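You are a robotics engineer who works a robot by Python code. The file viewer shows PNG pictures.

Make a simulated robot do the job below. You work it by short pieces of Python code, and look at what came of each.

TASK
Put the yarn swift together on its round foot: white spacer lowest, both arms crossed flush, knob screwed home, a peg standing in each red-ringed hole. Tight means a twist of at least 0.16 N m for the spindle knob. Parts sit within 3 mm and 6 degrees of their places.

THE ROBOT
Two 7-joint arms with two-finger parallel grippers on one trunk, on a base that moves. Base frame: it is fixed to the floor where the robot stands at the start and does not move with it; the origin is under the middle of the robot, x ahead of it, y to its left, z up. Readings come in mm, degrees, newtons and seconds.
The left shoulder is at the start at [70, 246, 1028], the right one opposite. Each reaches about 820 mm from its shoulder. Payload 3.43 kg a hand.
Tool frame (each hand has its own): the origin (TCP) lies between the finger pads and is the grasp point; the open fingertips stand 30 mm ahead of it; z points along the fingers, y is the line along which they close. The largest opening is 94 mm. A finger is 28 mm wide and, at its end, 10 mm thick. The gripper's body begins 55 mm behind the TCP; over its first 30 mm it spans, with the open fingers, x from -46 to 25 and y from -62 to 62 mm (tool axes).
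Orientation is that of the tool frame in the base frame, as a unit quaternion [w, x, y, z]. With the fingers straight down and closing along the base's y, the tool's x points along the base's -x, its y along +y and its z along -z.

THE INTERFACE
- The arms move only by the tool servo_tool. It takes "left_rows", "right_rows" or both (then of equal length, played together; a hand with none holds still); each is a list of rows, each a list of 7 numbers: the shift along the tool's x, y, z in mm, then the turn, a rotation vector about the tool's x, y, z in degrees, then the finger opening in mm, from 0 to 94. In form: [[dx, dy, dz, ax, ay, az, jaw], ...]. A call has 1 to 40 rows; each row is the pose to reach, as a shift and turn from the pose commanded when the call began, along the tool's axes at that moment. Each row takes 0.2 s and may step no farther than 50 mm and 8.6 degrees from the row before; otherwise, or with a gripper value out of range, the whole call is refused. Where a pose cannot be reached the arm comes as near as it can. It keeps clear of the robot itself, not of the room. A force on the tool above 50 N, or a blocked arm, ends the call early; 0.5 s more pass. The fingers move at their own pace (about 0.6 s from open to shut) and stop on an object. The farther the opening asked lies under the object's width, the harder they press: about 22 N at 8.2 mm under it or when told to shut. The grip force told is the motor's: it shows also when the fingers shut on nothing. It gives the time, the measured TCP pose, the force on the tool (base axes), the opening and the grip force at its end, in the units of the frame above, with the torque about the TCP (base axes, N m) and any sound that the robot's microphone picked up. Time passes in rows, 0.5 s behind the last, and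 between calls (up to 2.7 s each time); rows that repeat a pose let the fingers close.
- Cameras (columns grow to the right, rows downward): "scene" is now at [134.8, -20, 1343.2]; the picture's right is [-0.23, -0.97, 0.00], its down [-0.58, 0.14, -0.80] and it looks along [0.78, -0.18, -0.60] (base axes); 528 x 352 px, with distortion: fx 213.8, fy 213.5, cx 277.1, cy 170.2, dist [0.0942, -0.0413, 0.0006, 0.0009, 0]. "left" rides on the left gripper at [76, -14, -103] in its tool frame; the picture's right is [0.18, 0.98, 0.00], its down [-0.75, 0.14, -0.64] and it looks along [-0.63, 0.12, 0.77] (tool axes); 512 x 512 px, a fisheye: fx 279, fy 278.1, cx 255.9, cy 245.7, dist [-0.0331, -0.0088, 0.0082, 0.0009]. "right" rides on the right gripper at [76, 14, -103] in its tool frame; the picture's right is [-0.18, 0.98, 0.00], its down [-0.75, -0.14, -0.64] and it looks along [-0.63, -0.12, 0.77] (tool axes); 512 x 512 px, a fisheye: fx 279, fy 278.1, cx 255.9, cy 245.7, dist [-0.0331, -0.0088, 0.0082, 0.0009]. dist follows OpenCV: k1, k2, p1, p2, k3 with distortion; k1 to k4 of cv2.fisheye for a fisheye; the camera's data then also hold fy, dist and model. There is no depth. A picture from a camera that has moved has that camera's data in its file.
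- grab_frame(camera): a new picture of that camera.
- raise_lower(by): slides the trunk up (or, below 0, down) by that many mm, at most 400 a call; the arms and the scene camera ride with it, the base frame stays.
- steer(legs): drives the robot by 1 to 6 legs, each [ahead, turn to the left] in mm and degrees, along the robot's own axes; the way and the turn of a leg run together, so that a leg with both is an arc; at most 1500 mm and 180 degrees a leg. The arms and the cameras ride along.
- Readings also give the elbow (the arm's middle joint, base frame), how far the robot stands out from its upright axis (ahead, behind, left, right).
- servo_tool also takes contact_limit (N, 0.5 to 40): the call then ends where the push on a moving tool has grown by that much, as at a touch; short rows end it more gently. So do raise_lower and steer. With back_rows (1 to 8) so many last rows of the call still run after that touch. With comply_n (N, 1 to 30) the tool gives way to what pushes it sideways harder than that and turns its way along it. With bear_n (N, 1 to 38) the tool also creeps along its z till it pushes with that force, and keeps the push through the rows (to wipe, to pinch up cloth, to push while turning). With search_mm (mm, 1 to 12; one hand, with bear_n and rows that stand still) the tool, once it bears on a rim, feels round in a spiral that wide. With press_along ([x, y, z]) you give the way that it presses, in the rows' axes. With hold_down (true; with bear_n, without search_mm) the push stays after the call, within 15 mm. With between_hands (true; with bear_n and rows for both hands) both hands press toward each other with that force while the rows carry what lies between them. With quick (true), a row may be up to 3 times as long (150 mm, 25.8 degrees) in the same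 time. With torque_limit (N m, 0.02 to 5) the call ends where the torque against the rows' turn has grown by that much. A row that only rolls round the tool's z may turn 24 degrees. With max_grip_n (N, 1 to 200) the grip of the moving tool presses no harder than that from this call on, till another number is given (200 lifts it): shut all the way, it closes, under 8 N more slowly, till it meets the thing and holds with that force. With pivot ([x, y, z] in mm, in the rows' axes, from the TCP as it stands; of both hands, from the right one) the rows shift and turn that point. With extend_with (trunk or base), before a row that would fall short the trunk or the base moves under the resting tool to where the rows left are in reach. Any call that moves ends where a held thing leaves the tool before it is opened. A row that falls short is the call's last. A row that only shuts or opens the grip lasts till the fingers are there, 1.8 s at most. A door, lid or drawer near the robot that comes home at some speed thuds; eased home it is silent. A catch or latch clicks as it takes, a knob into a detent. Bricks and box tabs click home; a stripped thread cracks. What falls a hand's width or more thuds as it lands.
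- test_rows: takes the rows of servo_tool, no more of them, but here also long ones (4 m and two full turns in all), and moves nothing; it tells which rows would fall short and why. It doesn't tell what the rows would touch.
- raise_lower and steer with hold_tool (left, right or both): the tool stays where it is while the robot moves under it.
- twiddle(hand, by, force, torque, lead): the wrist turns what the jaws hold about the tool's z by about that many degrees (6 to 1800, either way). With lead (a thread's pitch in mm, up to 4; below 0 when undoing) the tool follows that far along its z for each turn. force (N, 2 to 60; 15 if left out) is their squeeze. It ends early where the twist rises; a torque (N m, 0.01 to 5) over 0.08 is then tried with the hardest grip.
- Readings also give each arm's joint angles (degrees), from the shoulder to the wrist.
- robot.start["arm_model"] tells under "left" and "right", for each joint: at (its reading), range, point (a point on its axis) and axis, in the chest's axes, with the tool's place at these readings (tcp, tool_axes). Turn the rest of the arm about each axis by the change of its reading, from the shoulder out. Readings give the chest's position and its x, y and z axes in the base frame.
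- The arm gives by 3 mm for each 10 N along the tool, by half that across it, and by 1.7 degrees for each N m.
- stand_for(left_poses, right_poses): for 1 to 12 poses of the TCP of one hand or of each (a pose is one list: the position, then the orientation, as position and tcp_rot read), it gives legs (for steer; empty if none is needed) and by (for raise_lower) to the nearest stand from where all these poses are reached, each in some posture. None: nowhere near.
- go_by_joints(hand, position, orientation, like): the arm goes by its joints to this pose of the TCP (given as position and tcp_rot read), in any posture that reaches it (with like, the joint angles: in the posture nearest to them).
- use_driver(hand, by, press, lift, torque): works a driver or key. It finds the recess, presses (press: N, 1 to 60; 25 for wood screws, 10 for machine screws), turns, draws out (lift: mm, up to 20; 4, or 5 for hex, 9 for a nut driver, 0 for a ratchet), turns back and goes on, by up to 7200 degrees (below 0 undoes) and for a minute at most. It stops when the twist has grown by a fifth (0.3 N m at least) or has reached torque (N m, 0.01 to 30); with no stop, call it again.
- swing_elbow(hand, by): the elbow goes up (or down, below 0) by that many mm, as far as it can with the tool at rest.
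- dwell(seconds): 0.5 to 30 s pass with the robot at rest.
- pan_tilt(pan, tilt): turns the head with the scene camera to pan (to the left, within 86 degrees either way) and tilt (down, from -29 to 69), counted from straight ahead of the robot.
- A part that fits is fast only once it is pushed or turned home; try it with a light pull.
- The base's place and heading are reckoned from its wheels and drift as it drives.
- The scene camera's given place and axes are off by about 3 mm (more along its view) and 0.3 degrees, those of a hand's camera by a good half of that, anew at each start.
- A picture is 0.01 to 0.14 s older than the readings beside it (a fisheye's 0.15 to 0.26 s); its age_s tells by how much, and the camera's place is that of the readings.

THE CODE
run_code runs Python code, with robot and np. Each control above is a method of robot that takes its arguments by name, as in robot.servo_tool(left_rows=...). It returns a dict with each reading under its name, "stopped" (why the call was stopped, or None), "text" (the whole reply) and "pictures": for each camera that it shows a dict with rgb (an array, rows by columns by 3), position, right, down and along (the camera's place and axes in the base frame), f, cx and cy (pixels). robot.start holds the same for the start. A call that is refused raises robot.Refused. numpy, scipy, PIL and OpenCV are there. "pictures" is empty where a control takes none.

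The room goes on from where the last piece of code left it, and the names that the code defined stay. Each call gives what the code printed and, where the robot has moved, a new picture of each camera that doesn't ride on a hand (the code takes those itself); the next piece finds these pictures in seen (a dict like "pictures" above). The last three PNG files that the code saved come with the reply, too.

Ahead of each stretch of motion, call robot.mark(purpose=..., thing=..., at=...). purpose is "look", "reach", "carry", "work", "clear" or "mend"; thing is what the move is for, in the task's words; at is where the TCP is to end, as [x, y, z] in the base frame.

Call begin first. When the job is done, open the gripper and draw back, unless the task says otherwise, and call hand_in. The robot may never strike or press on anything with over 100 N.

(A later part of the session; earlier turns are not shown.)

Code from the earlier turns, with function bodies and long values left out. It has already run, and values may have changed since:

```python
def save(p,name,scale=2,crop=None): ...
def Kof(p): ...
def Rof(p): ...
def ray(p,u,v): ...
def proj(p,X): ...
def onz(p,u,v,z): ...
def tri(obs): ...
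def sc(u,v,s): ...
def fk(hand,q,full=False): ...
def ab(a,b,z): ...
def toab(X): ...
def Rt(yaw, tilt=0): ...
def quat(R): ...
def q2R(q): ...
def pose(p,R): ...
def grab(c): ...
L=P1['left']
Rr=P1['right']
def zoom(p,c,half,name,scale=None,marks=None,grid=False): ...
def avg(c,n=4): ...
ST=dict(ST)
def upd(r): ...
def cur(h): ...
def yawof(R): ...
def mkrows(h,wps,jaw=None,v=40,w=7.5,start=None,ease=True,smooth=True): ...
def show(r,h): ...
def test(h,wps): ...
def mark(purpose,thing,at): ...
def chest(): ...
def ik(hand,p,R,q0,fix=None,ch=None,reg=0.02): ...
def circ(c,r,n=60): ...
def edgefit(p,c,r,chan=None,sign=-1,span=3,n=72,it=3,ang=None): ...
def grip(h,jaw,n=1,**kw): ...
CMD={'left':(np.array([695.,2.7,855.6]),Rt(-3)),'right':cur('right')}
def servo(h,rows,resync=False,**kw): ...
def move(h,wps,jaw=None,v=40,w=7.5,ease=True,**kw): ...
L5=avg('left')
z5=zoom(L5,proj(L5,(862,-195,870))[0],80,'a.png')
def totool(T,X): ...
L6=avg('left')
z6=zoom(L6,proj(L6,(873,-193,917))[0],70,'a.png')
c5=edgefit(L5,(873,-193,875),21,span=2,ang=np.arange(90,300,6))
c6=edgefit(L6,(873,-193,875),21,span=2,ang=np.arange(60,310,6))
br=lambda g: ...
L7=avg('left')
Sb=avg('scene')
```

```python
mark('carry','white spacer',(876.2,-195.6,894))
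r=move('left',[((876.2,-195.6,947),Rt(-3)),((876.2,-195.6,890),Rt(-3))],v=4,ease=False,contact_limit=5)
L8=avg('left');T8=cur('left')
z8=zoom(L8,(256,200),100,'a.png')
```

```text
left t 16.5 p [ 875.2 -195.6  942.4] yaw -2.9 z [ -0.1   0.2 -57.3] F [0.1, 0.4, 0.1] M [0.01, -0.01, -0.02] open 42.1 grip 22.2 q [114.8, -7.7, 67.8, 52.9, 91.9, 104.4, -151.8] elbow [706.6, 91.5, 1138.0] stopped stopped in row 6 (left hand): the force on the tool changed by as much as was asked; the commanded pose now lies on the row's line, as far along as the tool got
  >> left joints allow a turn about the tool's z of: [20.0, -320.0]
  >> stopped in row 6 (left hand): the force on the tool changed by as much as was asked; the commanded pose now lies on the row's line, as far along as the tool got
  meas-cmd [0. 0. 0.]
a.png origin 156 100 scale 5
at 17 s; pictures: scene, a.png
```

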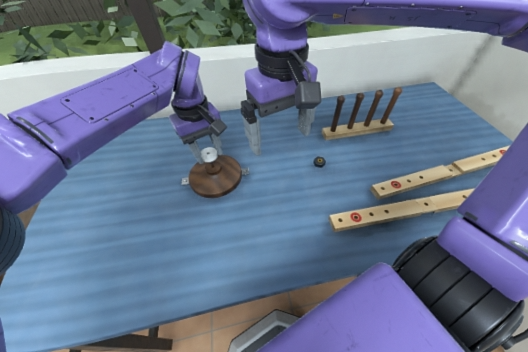

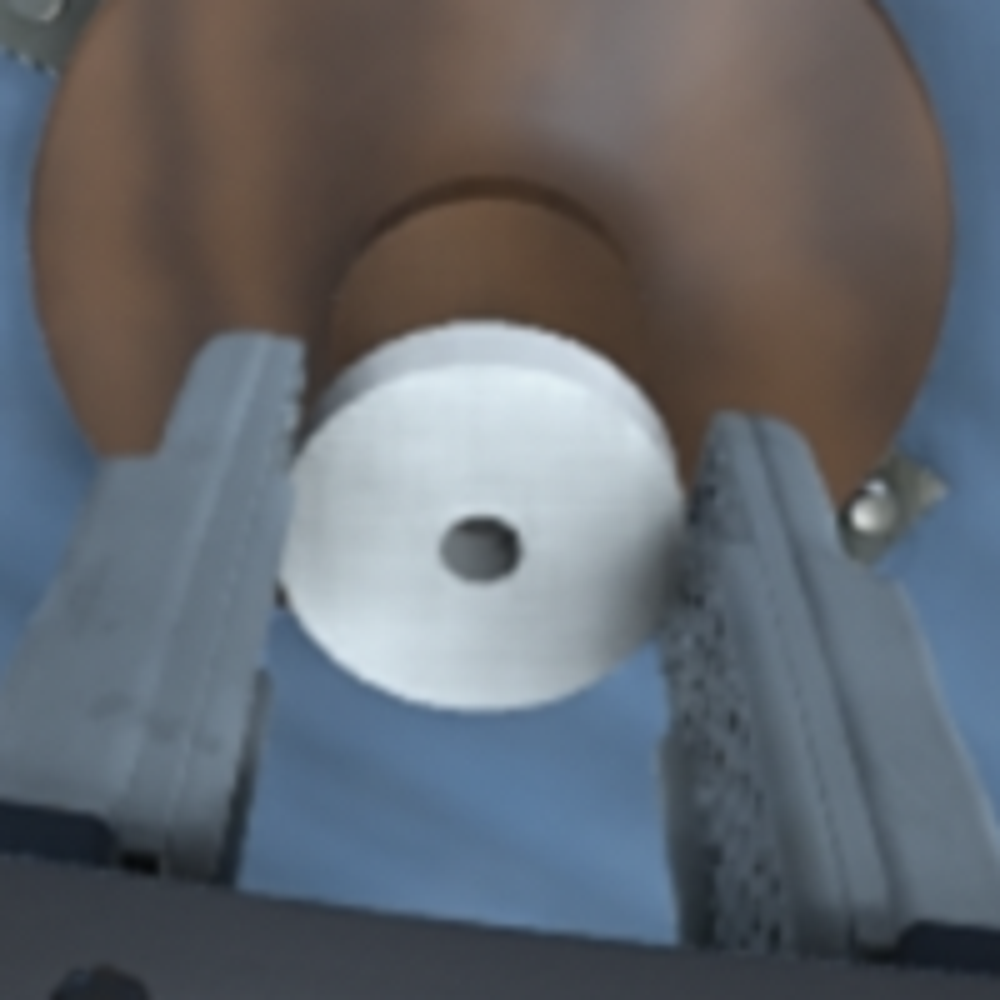

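```python
for z in [828,833,838]:
    print(edgefit(L8,(878,-197,z),75,chan=br,span=4,ang=np.r_[np.arange(-102,-66,3),np.arange(70,100,3)]))
for z in [856,862]:print(edgefit(L8,(878,-197,z),22,span=2,ang=np.arange(110,260,6)))
for dz in [22,23,24]:
    c,rr,e=edgefit(L8,T8[0]-[0,0,dz],22,span=2);c2,r2,e2=edgefit(L8,c,4.5,span=2,sign=1);print(c,totool(T8,c),rr,e,totool(T8,c2),r2)
# screw heads of the two tabs as exact landmarks
zoom(L8,proj(L8,(878,-197,820))[0]+[0,10],(125,95),'a.png')
zoom(L6,proj(L6,(878,-197,820))[0]+[0,10],(100,80),'b.png')
zoom(avg('scene'),(210,158),25,'c.png')
```

```text
(array([ 879.93, -196.31,  828.  ]), np.float64(77.74), 0.06)
(array([ 877.77, -196.49,  833.  ]), np.float64(75.95), 0.1)
(array([ 875.99, -196.7 ,  838.  ]), np.float64(74.13), 0.05)
(array([ 879.94, -196.5 ,  856.  ]), np.float64(22.49), 0.15)
(array([ 877.3 , -196.78,  862.  ]), np.float64(21.78), 0.14)
[ 875.37 -197.04  920.4 ] [-0.29 -1.52 21.99] 21.58 0.16 [-0.21 -1.55 21.99] 4.16
[ 876.01 -196.98  919.4 ] [-0.92 -1.43 22.99] 21.76 0.17 [-0.85 -1.46 22.99] 4.2
[ 876.64 -196.91  918.4 ] [-1.55 -1.33 23.99] 21.93 0.16 [-1.48 -1.37 23.99] 4.23
a.png origin 128 64 scale 4
b.png origin 151 58 scale 5
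c.png origin 185 133 scale 20
at 17 s; pictures: a.png, b.png, c.png
```

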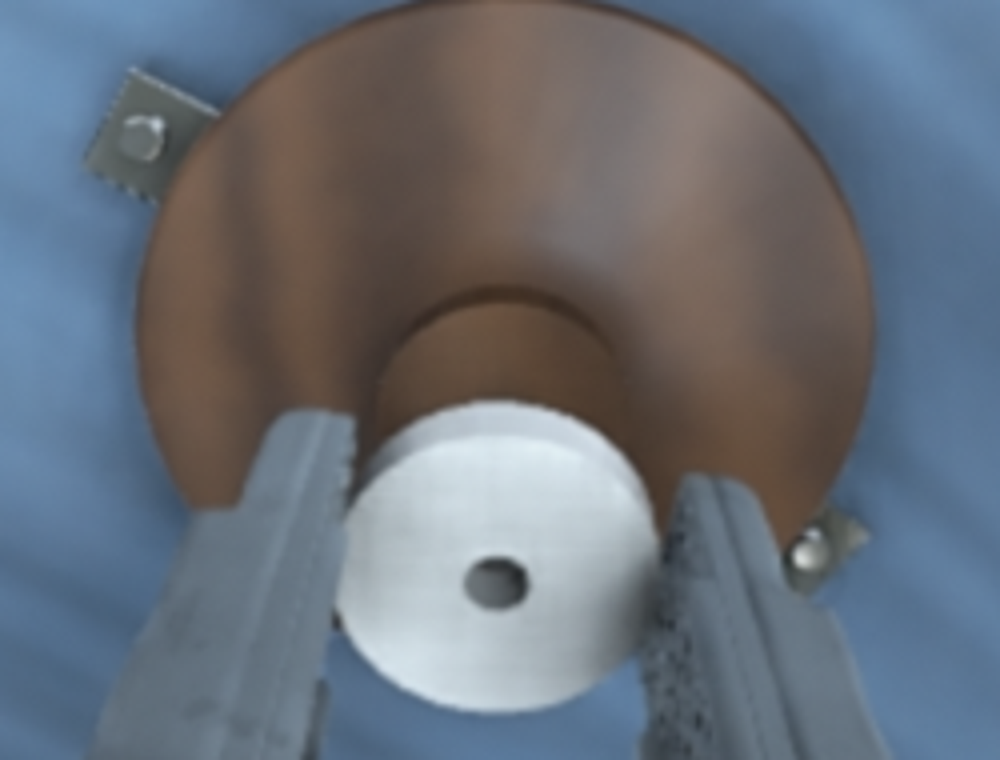

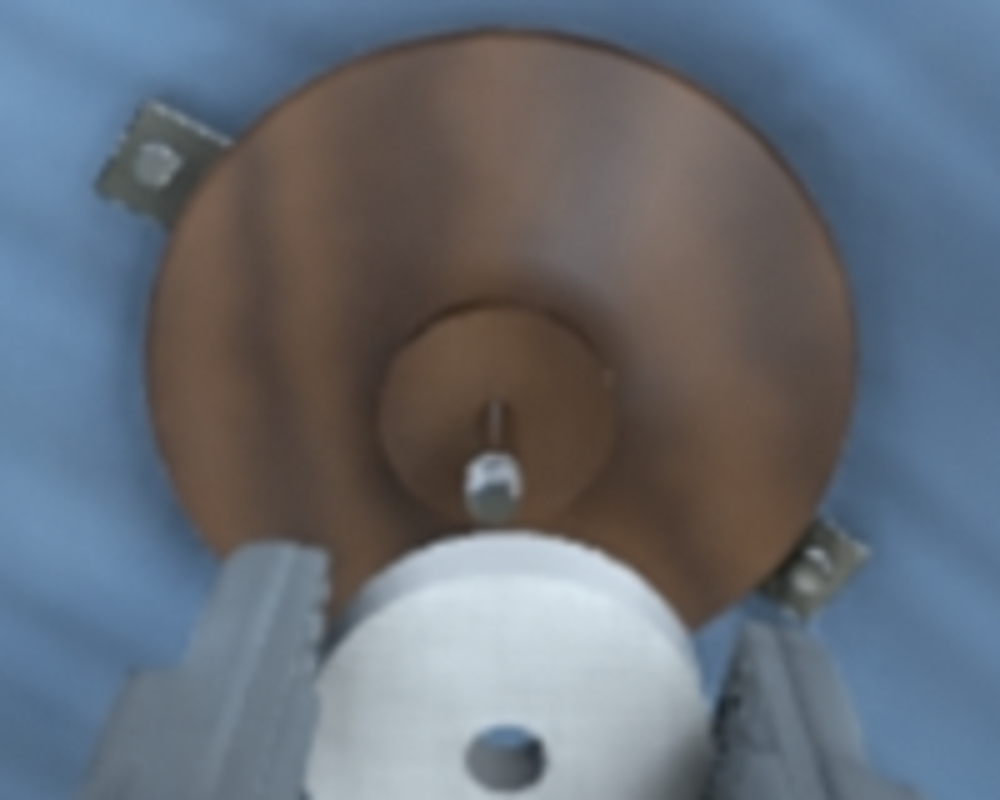

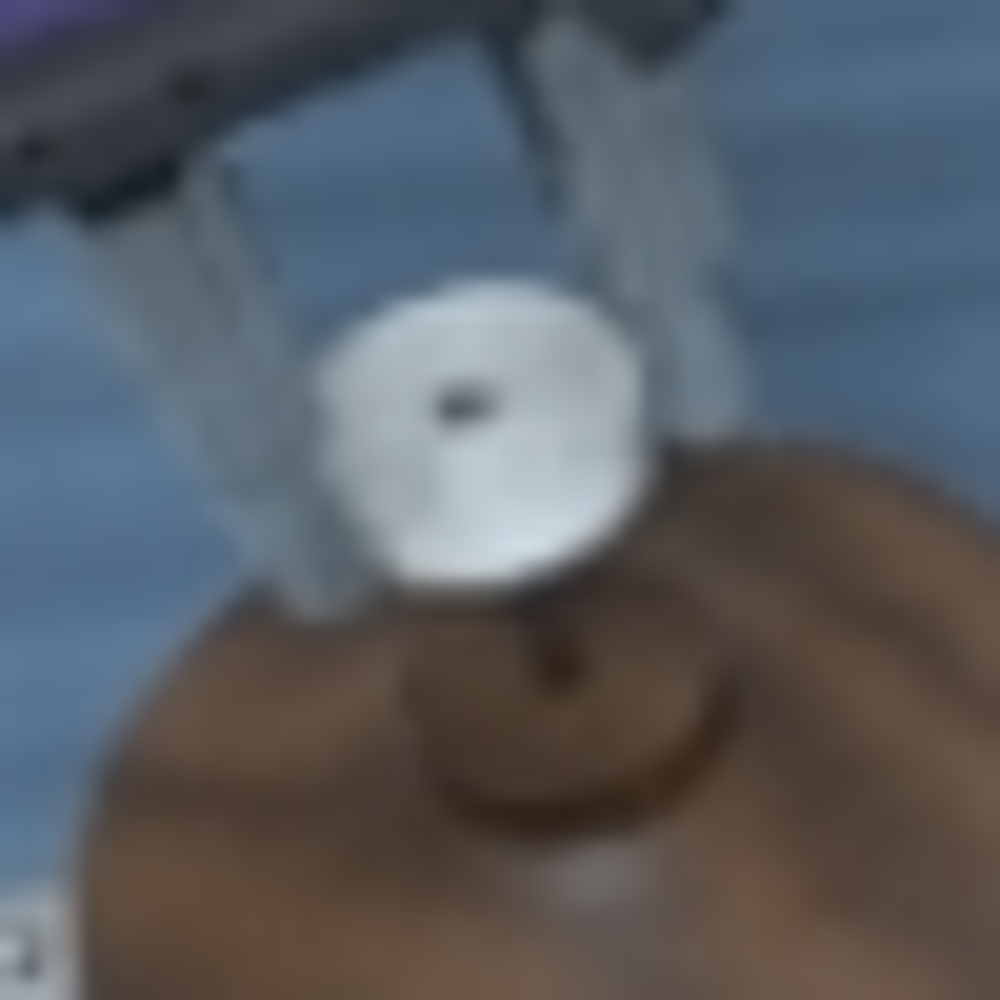

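```python
mark('carry','white spacer',(877,-195.5,895))
r=servo('left',[[0,0,0,0,0,0,0]]*5,bear_n=6,search_mm=3)
L9=avg('left');T9=cur('left')
z9=zoom(L9,(256,200),100,'a.png')
```

```text
left t 25.2 p [ 875.9 -194.4  898.1] yaw -2.9 z [ -0.1  -0.3 -57.3] F [-1.1, 0.4, 1.2] M [-0.01, 0.01, -0.01] open 42.1 grip 22.0 q [110.6, -6.1, 67.7, 56.7, 90.7, 98.7, -147.3] elbow [715.2, 102.2, 1117.7] stopped stopped in row 5 (left hand): it sank and bears again, or is held from two sides; the commanded pose is now the measured one
  >> left joints allow a turn about the tool's z of: [20.0, -320.0]
  >> the left tool went since the first touch: [-0.1, 1.2, -31.1]
  >> stopped in row 5 (left hand): it sank and bears again, or is held from two sides; the commanded pose is now the measured one
  meas-cmd [0. 0. 0.]
a.png origin 156 100 scale 5
at 25 s; pictures: scene, a.png
```

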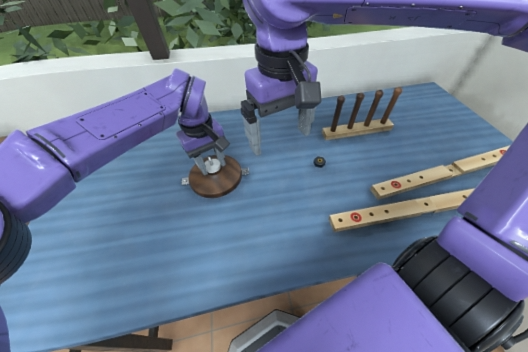

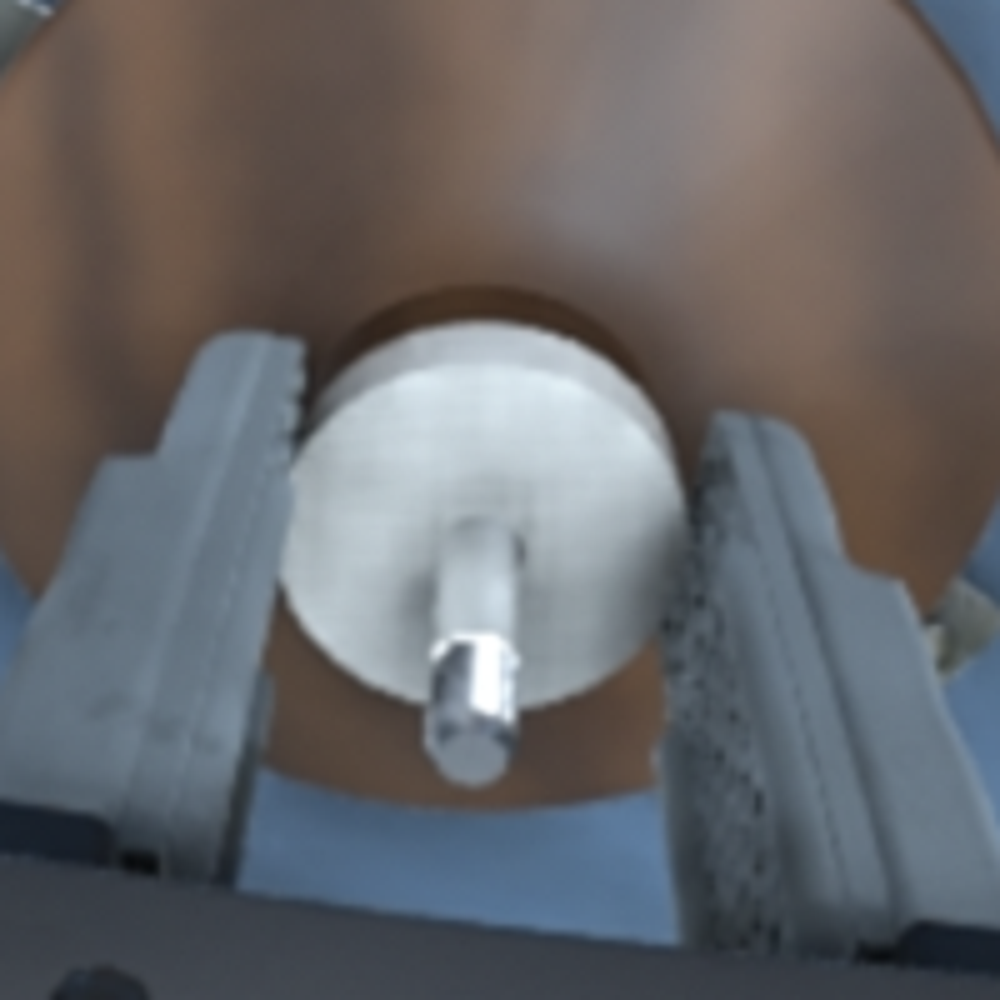

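```python
def campose(h,p,R):
    src,T=(L,(np.array([695.9,67.4,1053.9]),q2R([0,.082,.997,0]))) if h=='left' else (Rr,(np.array([691.2,-282.1,1077.8]),q2R([0,.081,.997,.001])))
    d=dict(src);M=R@T[1].T
    d['position']=np.array(p)+R@np.array([76,-14 if h=='left' else 14,-103.])
    for k in('right','down','along'): d[k]=M@src[k]
    return d
for (p,yw,tl) in [((760,130,1020),-25,15),((780,130,1020),-25,20),((800,130,1020),-20,20)]:
    cp=campose('left',p,Rt(yw,tl));print(cp['position'],proj(cp,[(877,-195,900),(1048,-257,900),(939,-24,900),(706,-133,900),(815,-366,900)]).round())
    test('left',[((876,-194,965),Rt(-3)),(p,Rt(yw,tl))])
o,d=ray(L9,*z9(470,756));c,rr,e=edgefit(L9,T9[0]-[0,0,24],22,span=2,ang=np.r_[30:75:3,105:255:3,285:330:3]);print(c,rr,o+d*(c[0]-o[0])/d[0])
o,d=ray(L9,*z9(476,632));print(o+d*(c[0]-4-o[0])/d[0])
o,d=ray(L9,*z9(485,319));print(o+d*(c[0]-22-o[0])/d[0])
```

```text
[ 663.39  159.6  1099.82] [[ 77. 245.]
 [114. 295.]
 [185. 256.]
 [ 26. 153.]
 [ 10. 236.]]
every row is in reach
[ 677.43  162.38 1090.79] [[ 72. 223.]
 [111. 273.]
 [181. 233.]
 [ 16. 132.]
 [  5. 217.]]
every row is in reach
[ 695.    153.32 1090.79] [[ 50. 205.]
 [ 87. 261.]
 [161. 219.]
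 [ -1. 104.]
 [-17. 197.]]
every row is in reach
[ 875.76 -195.15  874.1 ] 23.49 [ 875.76 -195.31  910.72]
[ 871.76 -195.53  898.18]
[ 853.76 -197.43  868.39]
at 25 s; pictures: scene
```

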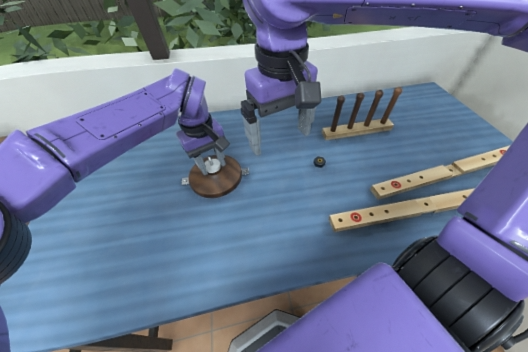

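```python
mark('clear','white spacer',(780,130,1020))
r=grip('left',60)
p0,R0=CMD['left']
r=move('left',[(p0+[0,0,75],Rt(-3)),((780,130,1020),Rt(-25,20))])
LP=avg('left');save(LP,'left.png',2)
q,e,el=ik('right',(462,-728,950),Rt(-110.5),[160,18,-73,97,36,-72,40],fix=(0,160));print(q,e,el)
q0=np.array(ST['right_joint angles']);c,C=chest()
for t in np.linspace(0,1,6):
    p,R=fk('right',q0+t*(q-q0));print((C@p+c).round(),(C@R)[:,2])
```

```text
left t 25.9 p [ 876.1 -194.6  898. ] yaw -2.9 z [ -0.1  -0.3 -57.3] F [-0.7, 0.4, -0.8] M [0.01, -0.04, 0.0] open 60.5 grip 0.0 q [110.5, -6.2, 67.7, 56.6, 90.7, 98.7, -147.3] elbow [718.9, 99.1, 1114.4] stopped None
  >> left joints allow a turn about the tool's z of: [20.0, -320.0]
  meas-cmd [ 0.2 -0.2 -0.1]
left t 28.8 p [ 782.2  127.9 1018.7] yaw -25.2 z [ 17.7  -8.4 -53.9] F [0.9, 0.7, -0.9] M [-0.01, 0.0, 0.01] open 60.5 grip 0.0 q [147.7, 70.4, 63.4, 130.6, 76.5, 102.8, -169.8] elbow [579.9, 448.0, 1123.6] stopped None
  >> left joints allow a turn about the tool's z of: [0.0, -340.0]
  meas-cmd [ 2.2 -2.1 -1.3]
[160.    18.94 -73.08  95.37  35.92 -72.71  40.21] 0.00037932924424754263 [ 456.66 -419.71 1273.09]
[ 690. -283. 1076.] [ 0.  0. -1.]
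[ 701. -341. 1000.] [-0.23  0.18 -0.95]
[ 689. -421.  938.] [-0.27  0.35 -0.9 ]
[ 649. -521.  900.] [-0.17  0.41 -0.9 ]
[ 573. -631.  899.] [-0.04  0.28 -0.96]
[ 462. -728.  950.] [ 0. -0. -1.]
at 29 s; pictures: scene, left.png
```

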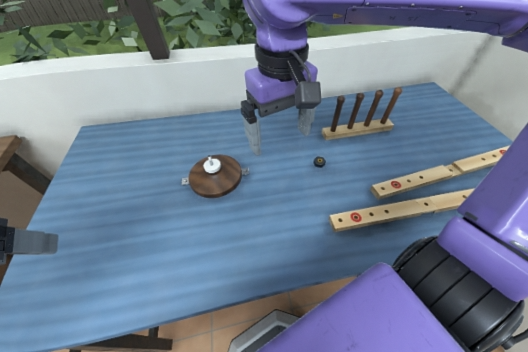

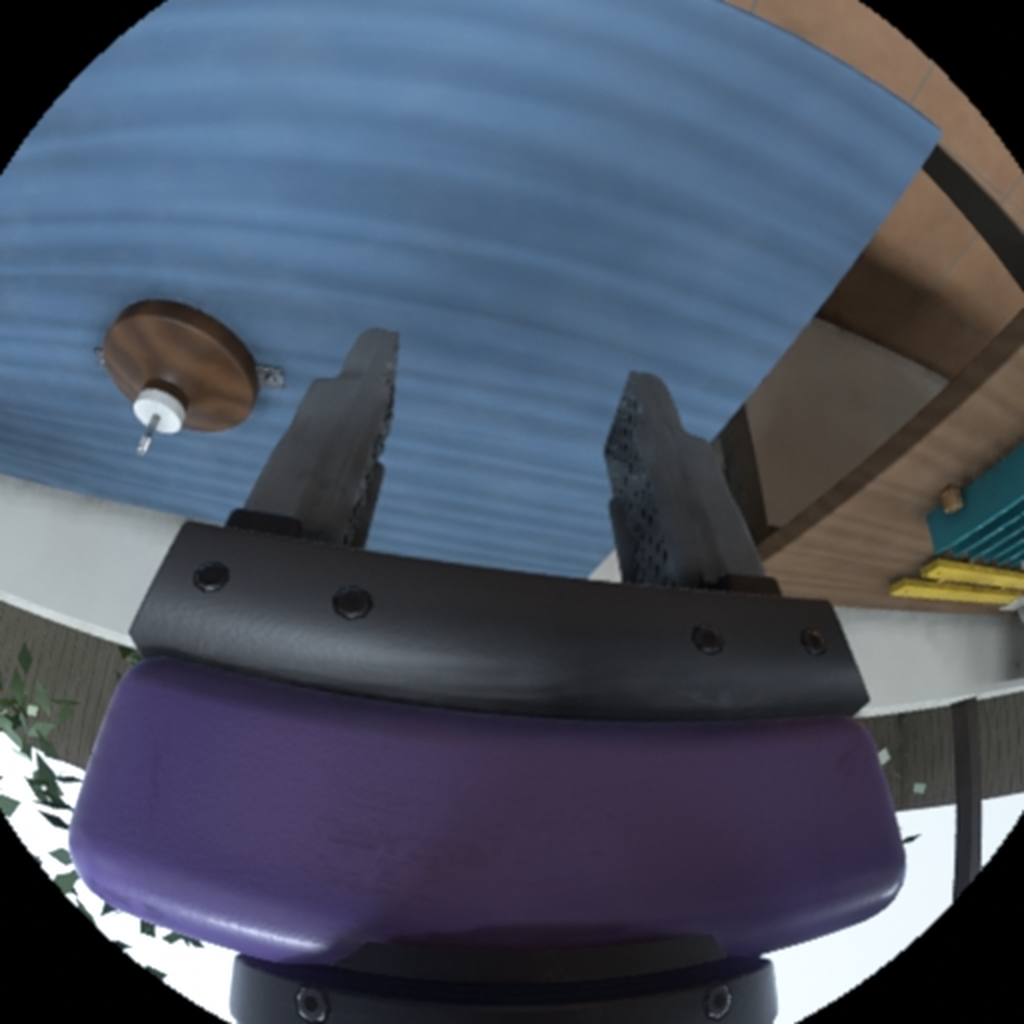

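```python
A2=(465,-728)
test('right',[((*A2,950),Rt(-110.5))])
test('right',[((640,-450,950),Rt(-50)),((*A2,950),Rt(-110.5))])
test('right',[((700,-560,1060),Rt(-50)),((*A2,1000),Rt(-110.5)),((*A2,855),Rt(-110.5))])
for zz,q1 in [(1000,160),(1000,168),(1020,160)]:
    q,e,el=ik('right',(*A2,zz),Rt(-110.5),[160,18,-73,97,36,-72,40],fix=(0,q1));print(q,e,el)
    for t in np.linspace(0,1,6):
        p,R=fk('right',q0+t*(q-q0));print('   ',(C@p+c).round(),(C@R)[:,2])
```

```text
right hand would fall short: row 1 (row 1: joint 1, 6 at its end (1 is at the shoulder); short by 341.0 mm and 66.0 degrees; another posture of the arm reaches the last pose; with extend_with the robot looks for a place from which the rows are in reach)
every row is in reach
right hand would fall short: row 2, 3 (row 2: joint 1, 6 at its end (1 is at the shoulder); short by 242.0 mm and 49.0 degrees; another posture of the arm reaches the last pose; with extend_with the robot looks for a place from which the rows are in reach)
[160.    15.52 -75.38  91.15  40.27 -82.51  43.5 ] 0.002414591030723623 [ 460.4  -404.41 1279.74]
    [ 690. -283. 1076.] [ 0.  0. -1.]
    [ 700. -346. 1003.] [-0.25  0.17 -0.95]
    [ 686. -431.  947.] [-0.3   0.34 -0.89]
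    [ 643. -532.  919.] [-0.2  0.4 -0.9]
    [ 569. -639.  933.] [-0.06  0.28 -0.96]
    [ 465. -728. 1000.] [ 0. -0. -1.]
[168.    17.85 -70.81  91.15  29.1  -80.78  50.24] 0.003297080333728195 [ 424.43 -408.91 1286.51]
    [ 690. -283. 1076.] [ 0.  0. -1.]
    [ 704. -349. 1013.] [-0.2   0.14 -0.97]
    [ 693. -436.  965.] [-0.25  0.27 -0.93]
    [ 652. -538.  940.] [-0.17  0.31 -0.93]
    [ 576. -643.  949.] [-0.06  0.22 -0.97]
    [ 465. -728. 1000.] [ 0. -0. -1.]
[160.    14.53 -76.45  89.09  42.1  -86.57  44.88] 0.003403078504384559 [ 461.24 -399.9  1281.57]
    [ 690. -283. 1076.] [ 0.  0. -1.]
    [ 700. -349. 1004.] [-0.26  0.16 -0.95]
    [ 685. -435.  950.] [-0.31  0.33 -0.89]
    [ 641. -538.  927.] [-0.21  0.39 -0.89]
    [ 566. -643.  946.] [-0.07  0.28 -0.96]
    [ 465. -728. 1020.] [ 0. -0. -1.]
at 29 s; pictures: scene
```

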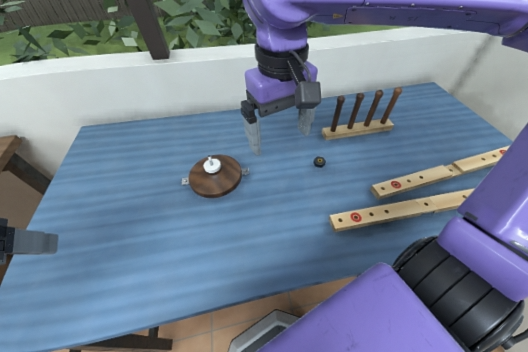

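```python
SP=np.array([877,-195.])
rt=[((640,-450,950),Rt(-50)),((*A2,930),Rt(-110.5))]
rows=mkrows('right',rt,jaw=64,start=cur('right'));print(len(rows),robot.test_rows(right_rows=rows)['text'])
c1=rt+[((*A2,852),Rt(-110.5)),((*A2,930),Rt(-110.5)),((640,-450,960),Rt(-110)),((*SP,970),Rt(-110)),((*SP,905),Rt(-110)),((*SP,970),Rt(-110))]
test('right',c1)
c2=rt+[((*A2,852),Rt(-110.5)),((*A2,930),Rt(-110.5)),((640,-450,960),Rt(-90)),((*SP,970),Rt(-20)),((*SP,905),Rt(-20)),((*SP,970),Rt(-20))]
test('right',c2)
A1=(434,-590)
up=[((640,-450,950),Rt(-80)),((*A1,920),Rt(-117)),((*A1,853),Rt(-117)),((*A1,930),Rt(-117)),((640,-450,970),Rt(-110))]
test('right',c2+up+[((864,-231,970),Rt(-110)),((864,-231,905),Rt(-110))])
test('right',c1+up+[((913,-208,970),Rt(-20)),((913,-208,905),Rt(-20))]);
```

```text
15 every row is in reach
right hand would fall short: row 5, 6, 7, 8 (row 5: joint 3, 7 at its end (1 is at the shoulder); short by 29.0 mm and 0.0 degrees; another posture of the arm reaches the last pose; with extend_with the robot looks for a place from which the rows are in reach)
every row is in reach
right hand would fall short: row 13, 14, 15 (row 13: joint 3, 7 at its end (1 is at the shoulder); short by 35.0 mm and 1.0 degrees; another posture of the arm reaches the last pose; with extend_with the robot looks for a place from which the rows are in reach)
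right hand would fall short: row 5, 6, 7, 8, 9, 13, 14, 15 (row 5: joint 3, 7 at its end (1 is at the shoulder); short by 29.0 mm and 0.0 degrees; another posture of the arm reaches the last pose; with extend_with the robot looks for a place from which the rows are in reach)
at 29 s; pictures: scene
```

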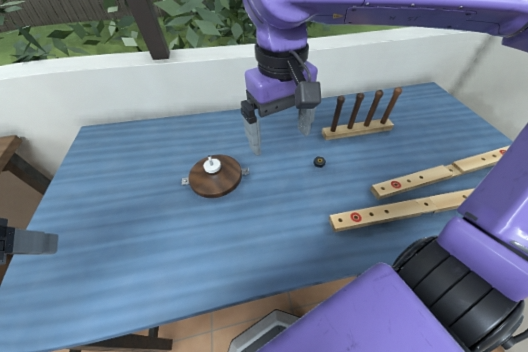

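```python
rt=[((640,-450,950),Rt(25)),((*A2,930),Rt(69.5))]
rows=mkrows('right',rt,jaw=64,start=cur('right'));print(len(rows),robot.test_rows(right_rows=rows)['text'])
c1=rt+[((*A2,852),Rt(69.5)),((*A2,930),Rt(69.5)),((640,-450,960),Rt(62)),((*SP,970),Rt(54)),((*SP,905),Rt(54)),((*SP,970),Rt(54))]
test('right',c1)
X=[((640,-450,950),Rt(-50)),((*A1,920),Rt(-117)),((*A1,853),Rt(-117)),((*A1,930),Rt(-117)),((640,-450,970),Rt(-85)),((908,-217,970),Rt(-36)),((908,-217,905),Rt(-36))]
test('right',c1+X)
A1i=(465,-526)
V=[((640,-450,950),Rt(60)),((*A1i,920),Rt(63)),((*A1i,853),Rt(63)),((*A1i,930),Rt(63)),((640,-400,970),Rt(30)),((908,-217,970),Rt(-36)),((908,-217,905),Rt(-36))]
test('right',c1+V);
```

```text
15 every row is in reach
every row is in reach
every row is in reach
every row is in reach
at 29 s; pictures: scene
```

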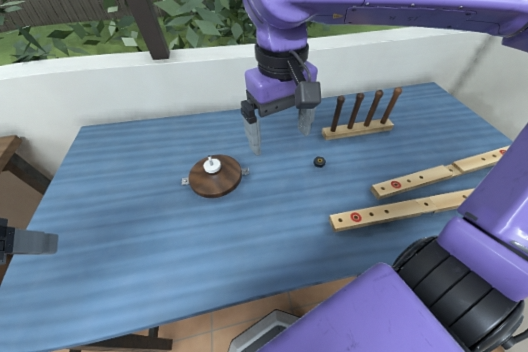

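```python
CMD['right']=(np.array([691.3,-282.6,1077.6]),Rt(-9.35))
mark('reach','lower arm (notch up)',(*A2,852))
r=move('right',rt,jaw=64,v=34)
R2=avg('right');save(R2,'right.png',2)
```

```text
right t 33.1 p [ 464.8 -729.4  928.5] yaw 69.6 z [  0.    0.2 -57.3] F [-0.1, -0.2, 0.8] M [0.0, 0.01, 0.01] open 63.9 grip 0.0 q [116.4, 119.2, 91.8, 96.1, -33.6, -156.4, -37.5] elbow [234.1, -529.4, 976.4] stopped None
  >> right joints allow a turn about the tool's z of: [280.0, -140.0]
  meas-cmd [-0.2 -1.4 -1.5]
at 33 s; pictures: scene, right.png
```

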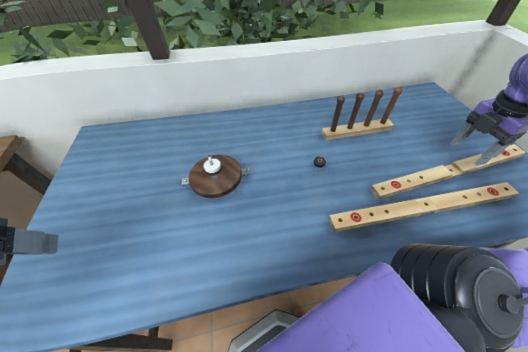

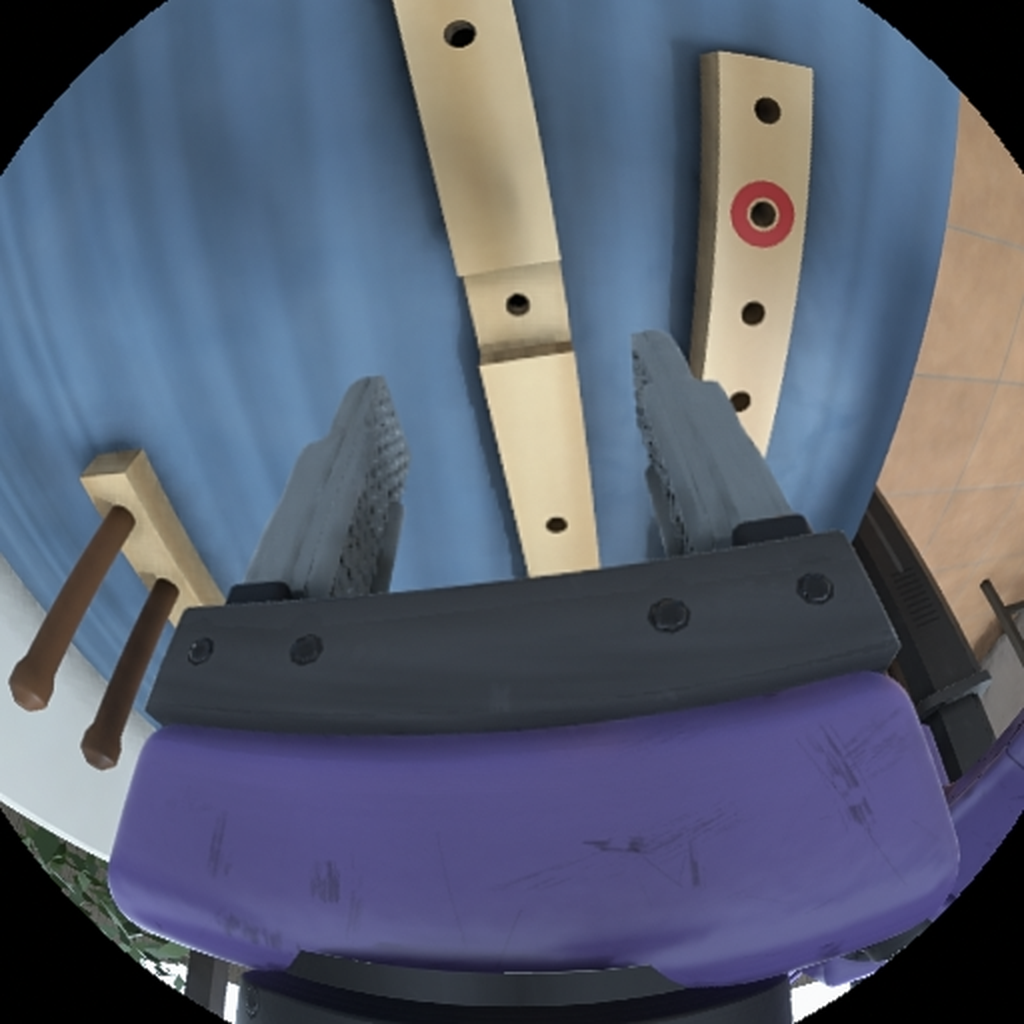

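```python
print('a2h1',tri([(R2,*sc(556,524,2)),(Rr,*sc(23,236,2))]))
print('peg4',tri([(R2,*sc(32,685,2)),(Rr,*sc(7,550,2))]))
print('peg3',tri([(R2,*sc(101,748,2)),(Rr,*sc(50,560,2))]))
for z in [840,844]:
    a=edgefit(R2,onz(R2,*sc(459,34,2),z),5,sign=1,span=2);b=edgefit(R2,onz(R2,*sc(556,524,2),z),5,sign=1,span=2)
    d=b[0]-a[0];print(z,a,b,np.linalg.norm(d),np.degrees(np.arctan2(d[1],d[0])),(a[0]+b[0])/2)
    print('  centre',edgefit(R2,onz(R2,*sc(517,304,2),z-10),4.5,sign=1,span=2))
    cs=[onz(R2,*sc(u,v,2),z) for u,v in [(458,277),(560,260),(574,350),(481,365)]];print('  ',np.mean(cs,0),[np.linalg.norm(cs[i]-cs[i-1]).round(1) for i in range(4)])
    hs=[edgefit(R2,onz(R2,*sc(u,v,2),z),5,sign=1,span=2)[0] for u,v in [(767,110),(762,214),(753,313)]];print('  ',hs,np.linalg.norm(hs[0]-hs[2]))
    print('  ',[onz(Rr,*sc(u,v,2),z) for u,v in [(310,84),(251,90),(45,135)]])
```

```text
a2h1 (array([ 498.09, -631.77,  837.87]), [0.1, 0.1])
peg4 (array([ 701.34, -760.69,  958.99]), [0.8, 0.8])
peg3 (array([ 730.75, -706.5 ,  958.11]), [0.4, 0.4])
840 (array([ 422.34, -830.07,  840.  ]), np.float64(5.09), 0.09) (array([ 497.64, -633.16,  840.  ]), np.float64(4.94), 0.2) 210.812687072298 69.0729028674598 [ 459.99 -731.61  840.  ]
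  centre (array([ 459.91, -731.75,  830.  ]), np.float64(4.51), 0.1)
   [ 459.65 -731.75  840.  ] [np.float64(36.4), np.float64(36.0), np.float64(36.1), np.float64(35.5)]
   [array([ 343.44, -761.51,  840.  ]), array([ 361.69, -725.78,  840.  ]), array([ 380.11, -690.14,  840.  ])] 80.23971683680084
   [array([ 550.07, -356.92,  840.  ]), array([ 532.26, -392.2 ,  840.  ]), array([ 447.03, -557.01,  840.  ])]
844 (array([ 422.36, -829.37,  844.  ]), np.float64(4.98), 0.09) (array([ 496.06, -636.62,  844.  ]), np.float64(4.83), 0.15) 206.35706066547155 69.07442839797187 [ 459.21 -733.    844.  ]
  centre (array([ 459.17, -733.05,  834.  ]), np.float64(4.41), 0.1)
   [ 458.87 -733.13  844.  ] [np.float64(35.6), np.float64(35.3), np.float64(35.3), np.float64(34.7)]
   [array([ 345.12, -762.27,  844.  ]), array([ 362.99, -727.29,  844.  ]), array([ 381.02, -692.4 ,  844.  ])] 78.5463327211976
   [array([ 550.87, -355.72,  844.  ]), array([ 533.27, -390.58,  844.  ]), array([ 449.05, -553.44,  844.  ])]
at 33 s; pictures: none, as the robot has not moved
```

```python
mark('reach','lower arm (notch up)',(459.9,-731.7,852))
r=move('right',[((460,-731,880),Rt(69.0)),((460,-731,852.5),Rt(69.0))],jaw=56,v=18)
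zoom(avg('right'),(256,200),120,'a.png')
```

```text
right t 34.8 p [ 460.  -729.8  850.6] yaw 69.1 z [ -0.1   0.2 -57.3] F [1.4, 0.9, -1.0] M [0.03, 0.0, 0.01] open 56.0 grip 0.1 q [118.9, 124.9, 80.1, 98.4, -53.8, -135.1, -55.0] elbow [217.1, -513.0, 954.6] stopped None
  >> right joints allow a turn about the tool's z of: [300.0, -130.0]
  meas-cmd [ 0.   1.2 -1.9]
a.png origin 136 80 scale 4
at 35 s; pictures: scene, a.png
```

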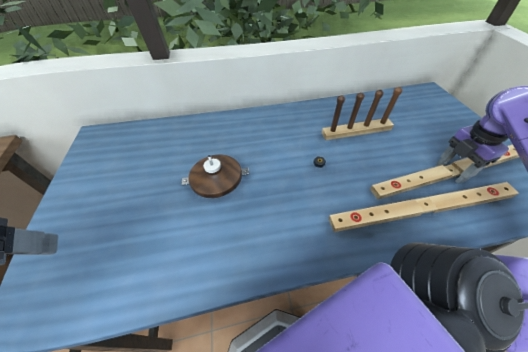

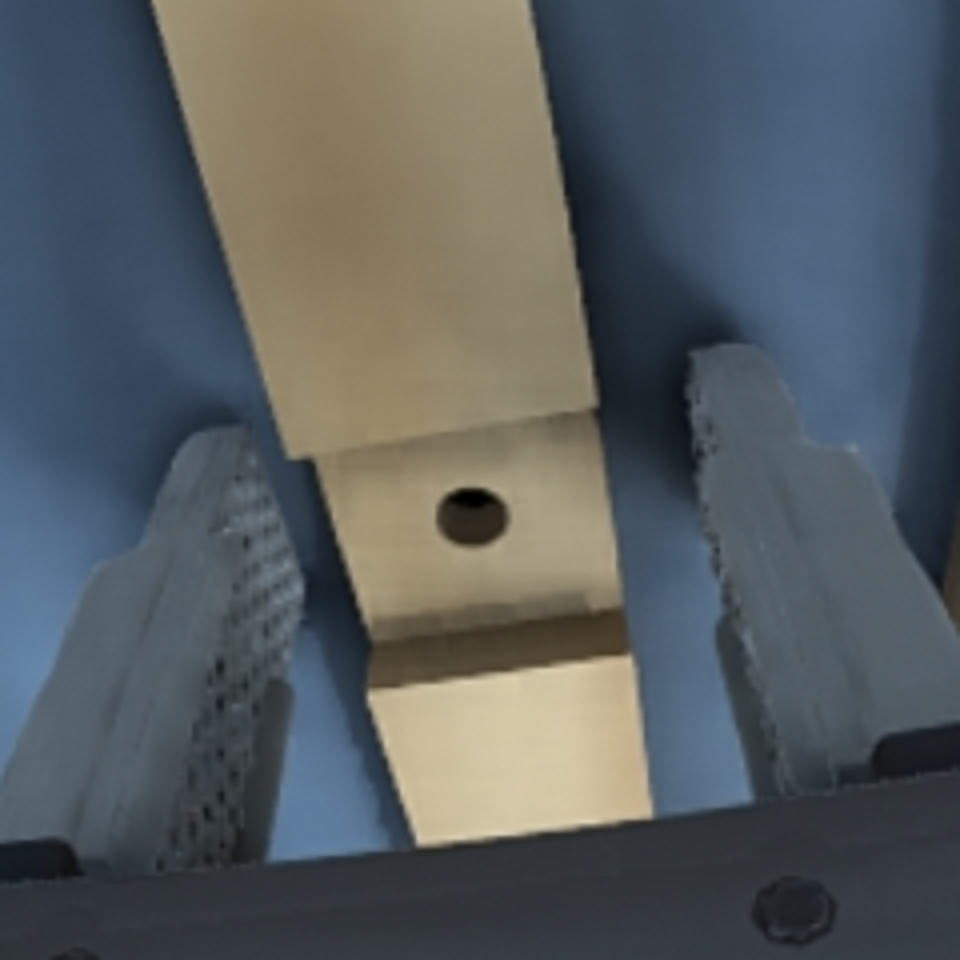

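```python
r=grip('right',0)
R3=avg('right');T3=cur('right')
mark('carry','lower arm (notch up)',(*SP,905))
if 30<r['right_opening']<38:
    r=move('right',[((462,-728,905),Rt(69)),((640,-470,965),Rt(62)),((905,-224,988),Rt(54))],v=32)
R4=avg('right');T4=cur('right');save(R4,'right.png',2);save(avg('left'),'left.png',2)
```

```text
right t 36.0 p [ 459.8 -729.6  850.6] yaw 69.1 z [  0.    0.  -57.3] F [0.6, 0.2, 0.4] M [-0.04, 0.03, 0.01] open 35.6 grip 21.6 q [119.0, 125.0, 80.2, 98.5, -53.9, -135.1, -55.2] elbow [218.3, -517.7, 953.2] stopped None
  >> right joints allow a turn about the tool's z of: [300.0, -130.0]
  meas-cmd [-0.2  1.4 -1.9]
right t 41.4 p [ 902.8 -223.4  986.3] yaw 54.4 z [ -0.1  -0.1 -57.3] F [0.2, -0.3, -2.3] M [-0.02, -0.01, 0.03] open 35.6 grip 22.1 q [96.8, 20.6, 105.3, 69.1, -36.5, -139.9, 39.4] elbow [642.0, -402.8, 1069.5] stopped None
  >> right joints allow a turn about the tool's z of: [200.0, -230.0]
  meas-cmd [-2.2  0.6 -1.7]
at 41 s; pictures: scene, right.png, left.png
```

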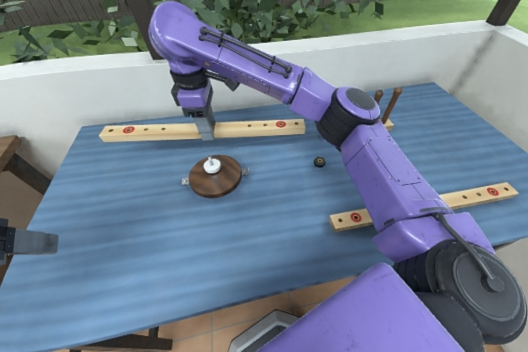

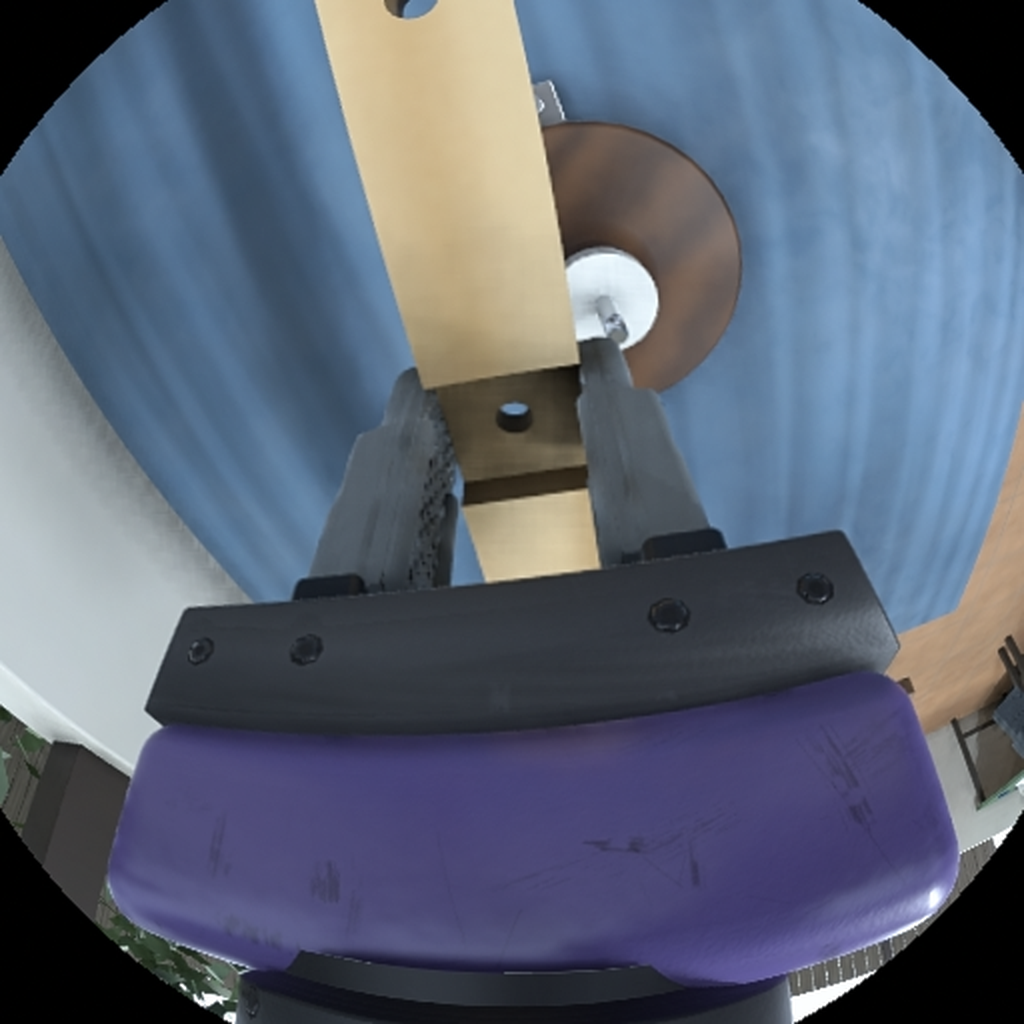

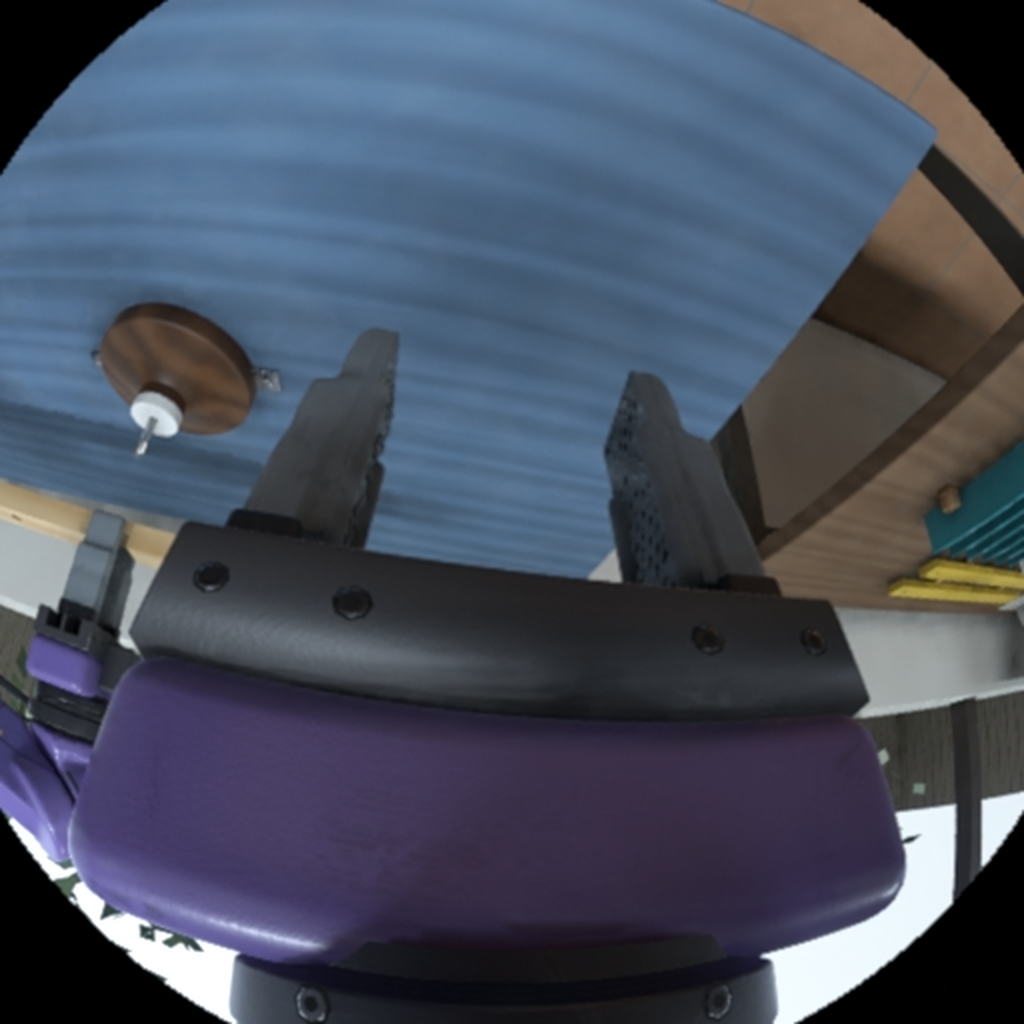

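```python
print(totool(T4,R4['position']),totool(T3,R3['position']))
an=np.r_[np.arange(95,195,4),np.arange(265,285,4)]
for z in [871,875,879]:
    print(edgefit(R4,(*SP,z),22,span=3,ang=np.arange(95,280,4)))
for z in [832,836]:
    print(edgefit(R4,(*SP,z),75,chan=br,span=4,ang=np.arange(85,245,4)))
for dz in [20,21,22]:
    c,rr,e=edgefit(R3,T3[0]-[0,0,dz],4.5,sign=1,span=2);print(totool(T3,c),rr,e)
    c,rr,e=edgefit(R4,T4[0]-[0,0,dz],4.5,sign=1,span=2,ang=np.arange(-60,170,6));print('   ',totool(T4,c),c,rr,e)
z4=zoom(R4,(285,180),65,'a.png',marks=[proj(R4,circ((*SP,875),22)),proj(R4,(*SP,910))])
zoom(R3,(256,150),150,'b.png');zoom(R4,(256,150),150,'c.png')
```

```text
[  76.18   12.91 -101.95] [  76.67   14.03 -102.8 ]
(array([ 879.82, -195.33,  871.  ]), np.float64(22.46), 0.13)
(array([ 879.21, -196.83,  875.  ]), np.float64(22.04), 0.15)
(array([ 878.63, -198.36,  879.  ]), np.float64(21.63), 0.13)
(array([ 880.06, -195.92,  832.  ]), np.float64(76.32), 0.02)
(array([ 879.59, -197.21,  836.  ]), np.float64(75.13), 0.1)
[-0.09  0.29 20.  ] 4.59 0.1
    [ 0.54 -1.43 20.  ] [ 903.61 -224.69  966.3 ] 4.77 0.1
[-0.72  0.18 21.  ] 4.63 0.1
    [-0.08 -1.54 21.  ] [ 904.06 -224.25  965.3 ] 4.81 0.1
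[-1.34  0.07 22.  ] 4.66 0.1
    [-0.72 -1.66 22.  ] [ 904.54 -223.8   964.3 ] 4.84 0.1
a.png origin 220 115 scale 7
b.png origin 106 0 scale 3
c.png origin 106 0 scale 3
at 41 s; pictures: a.png, b.png, c.png
```

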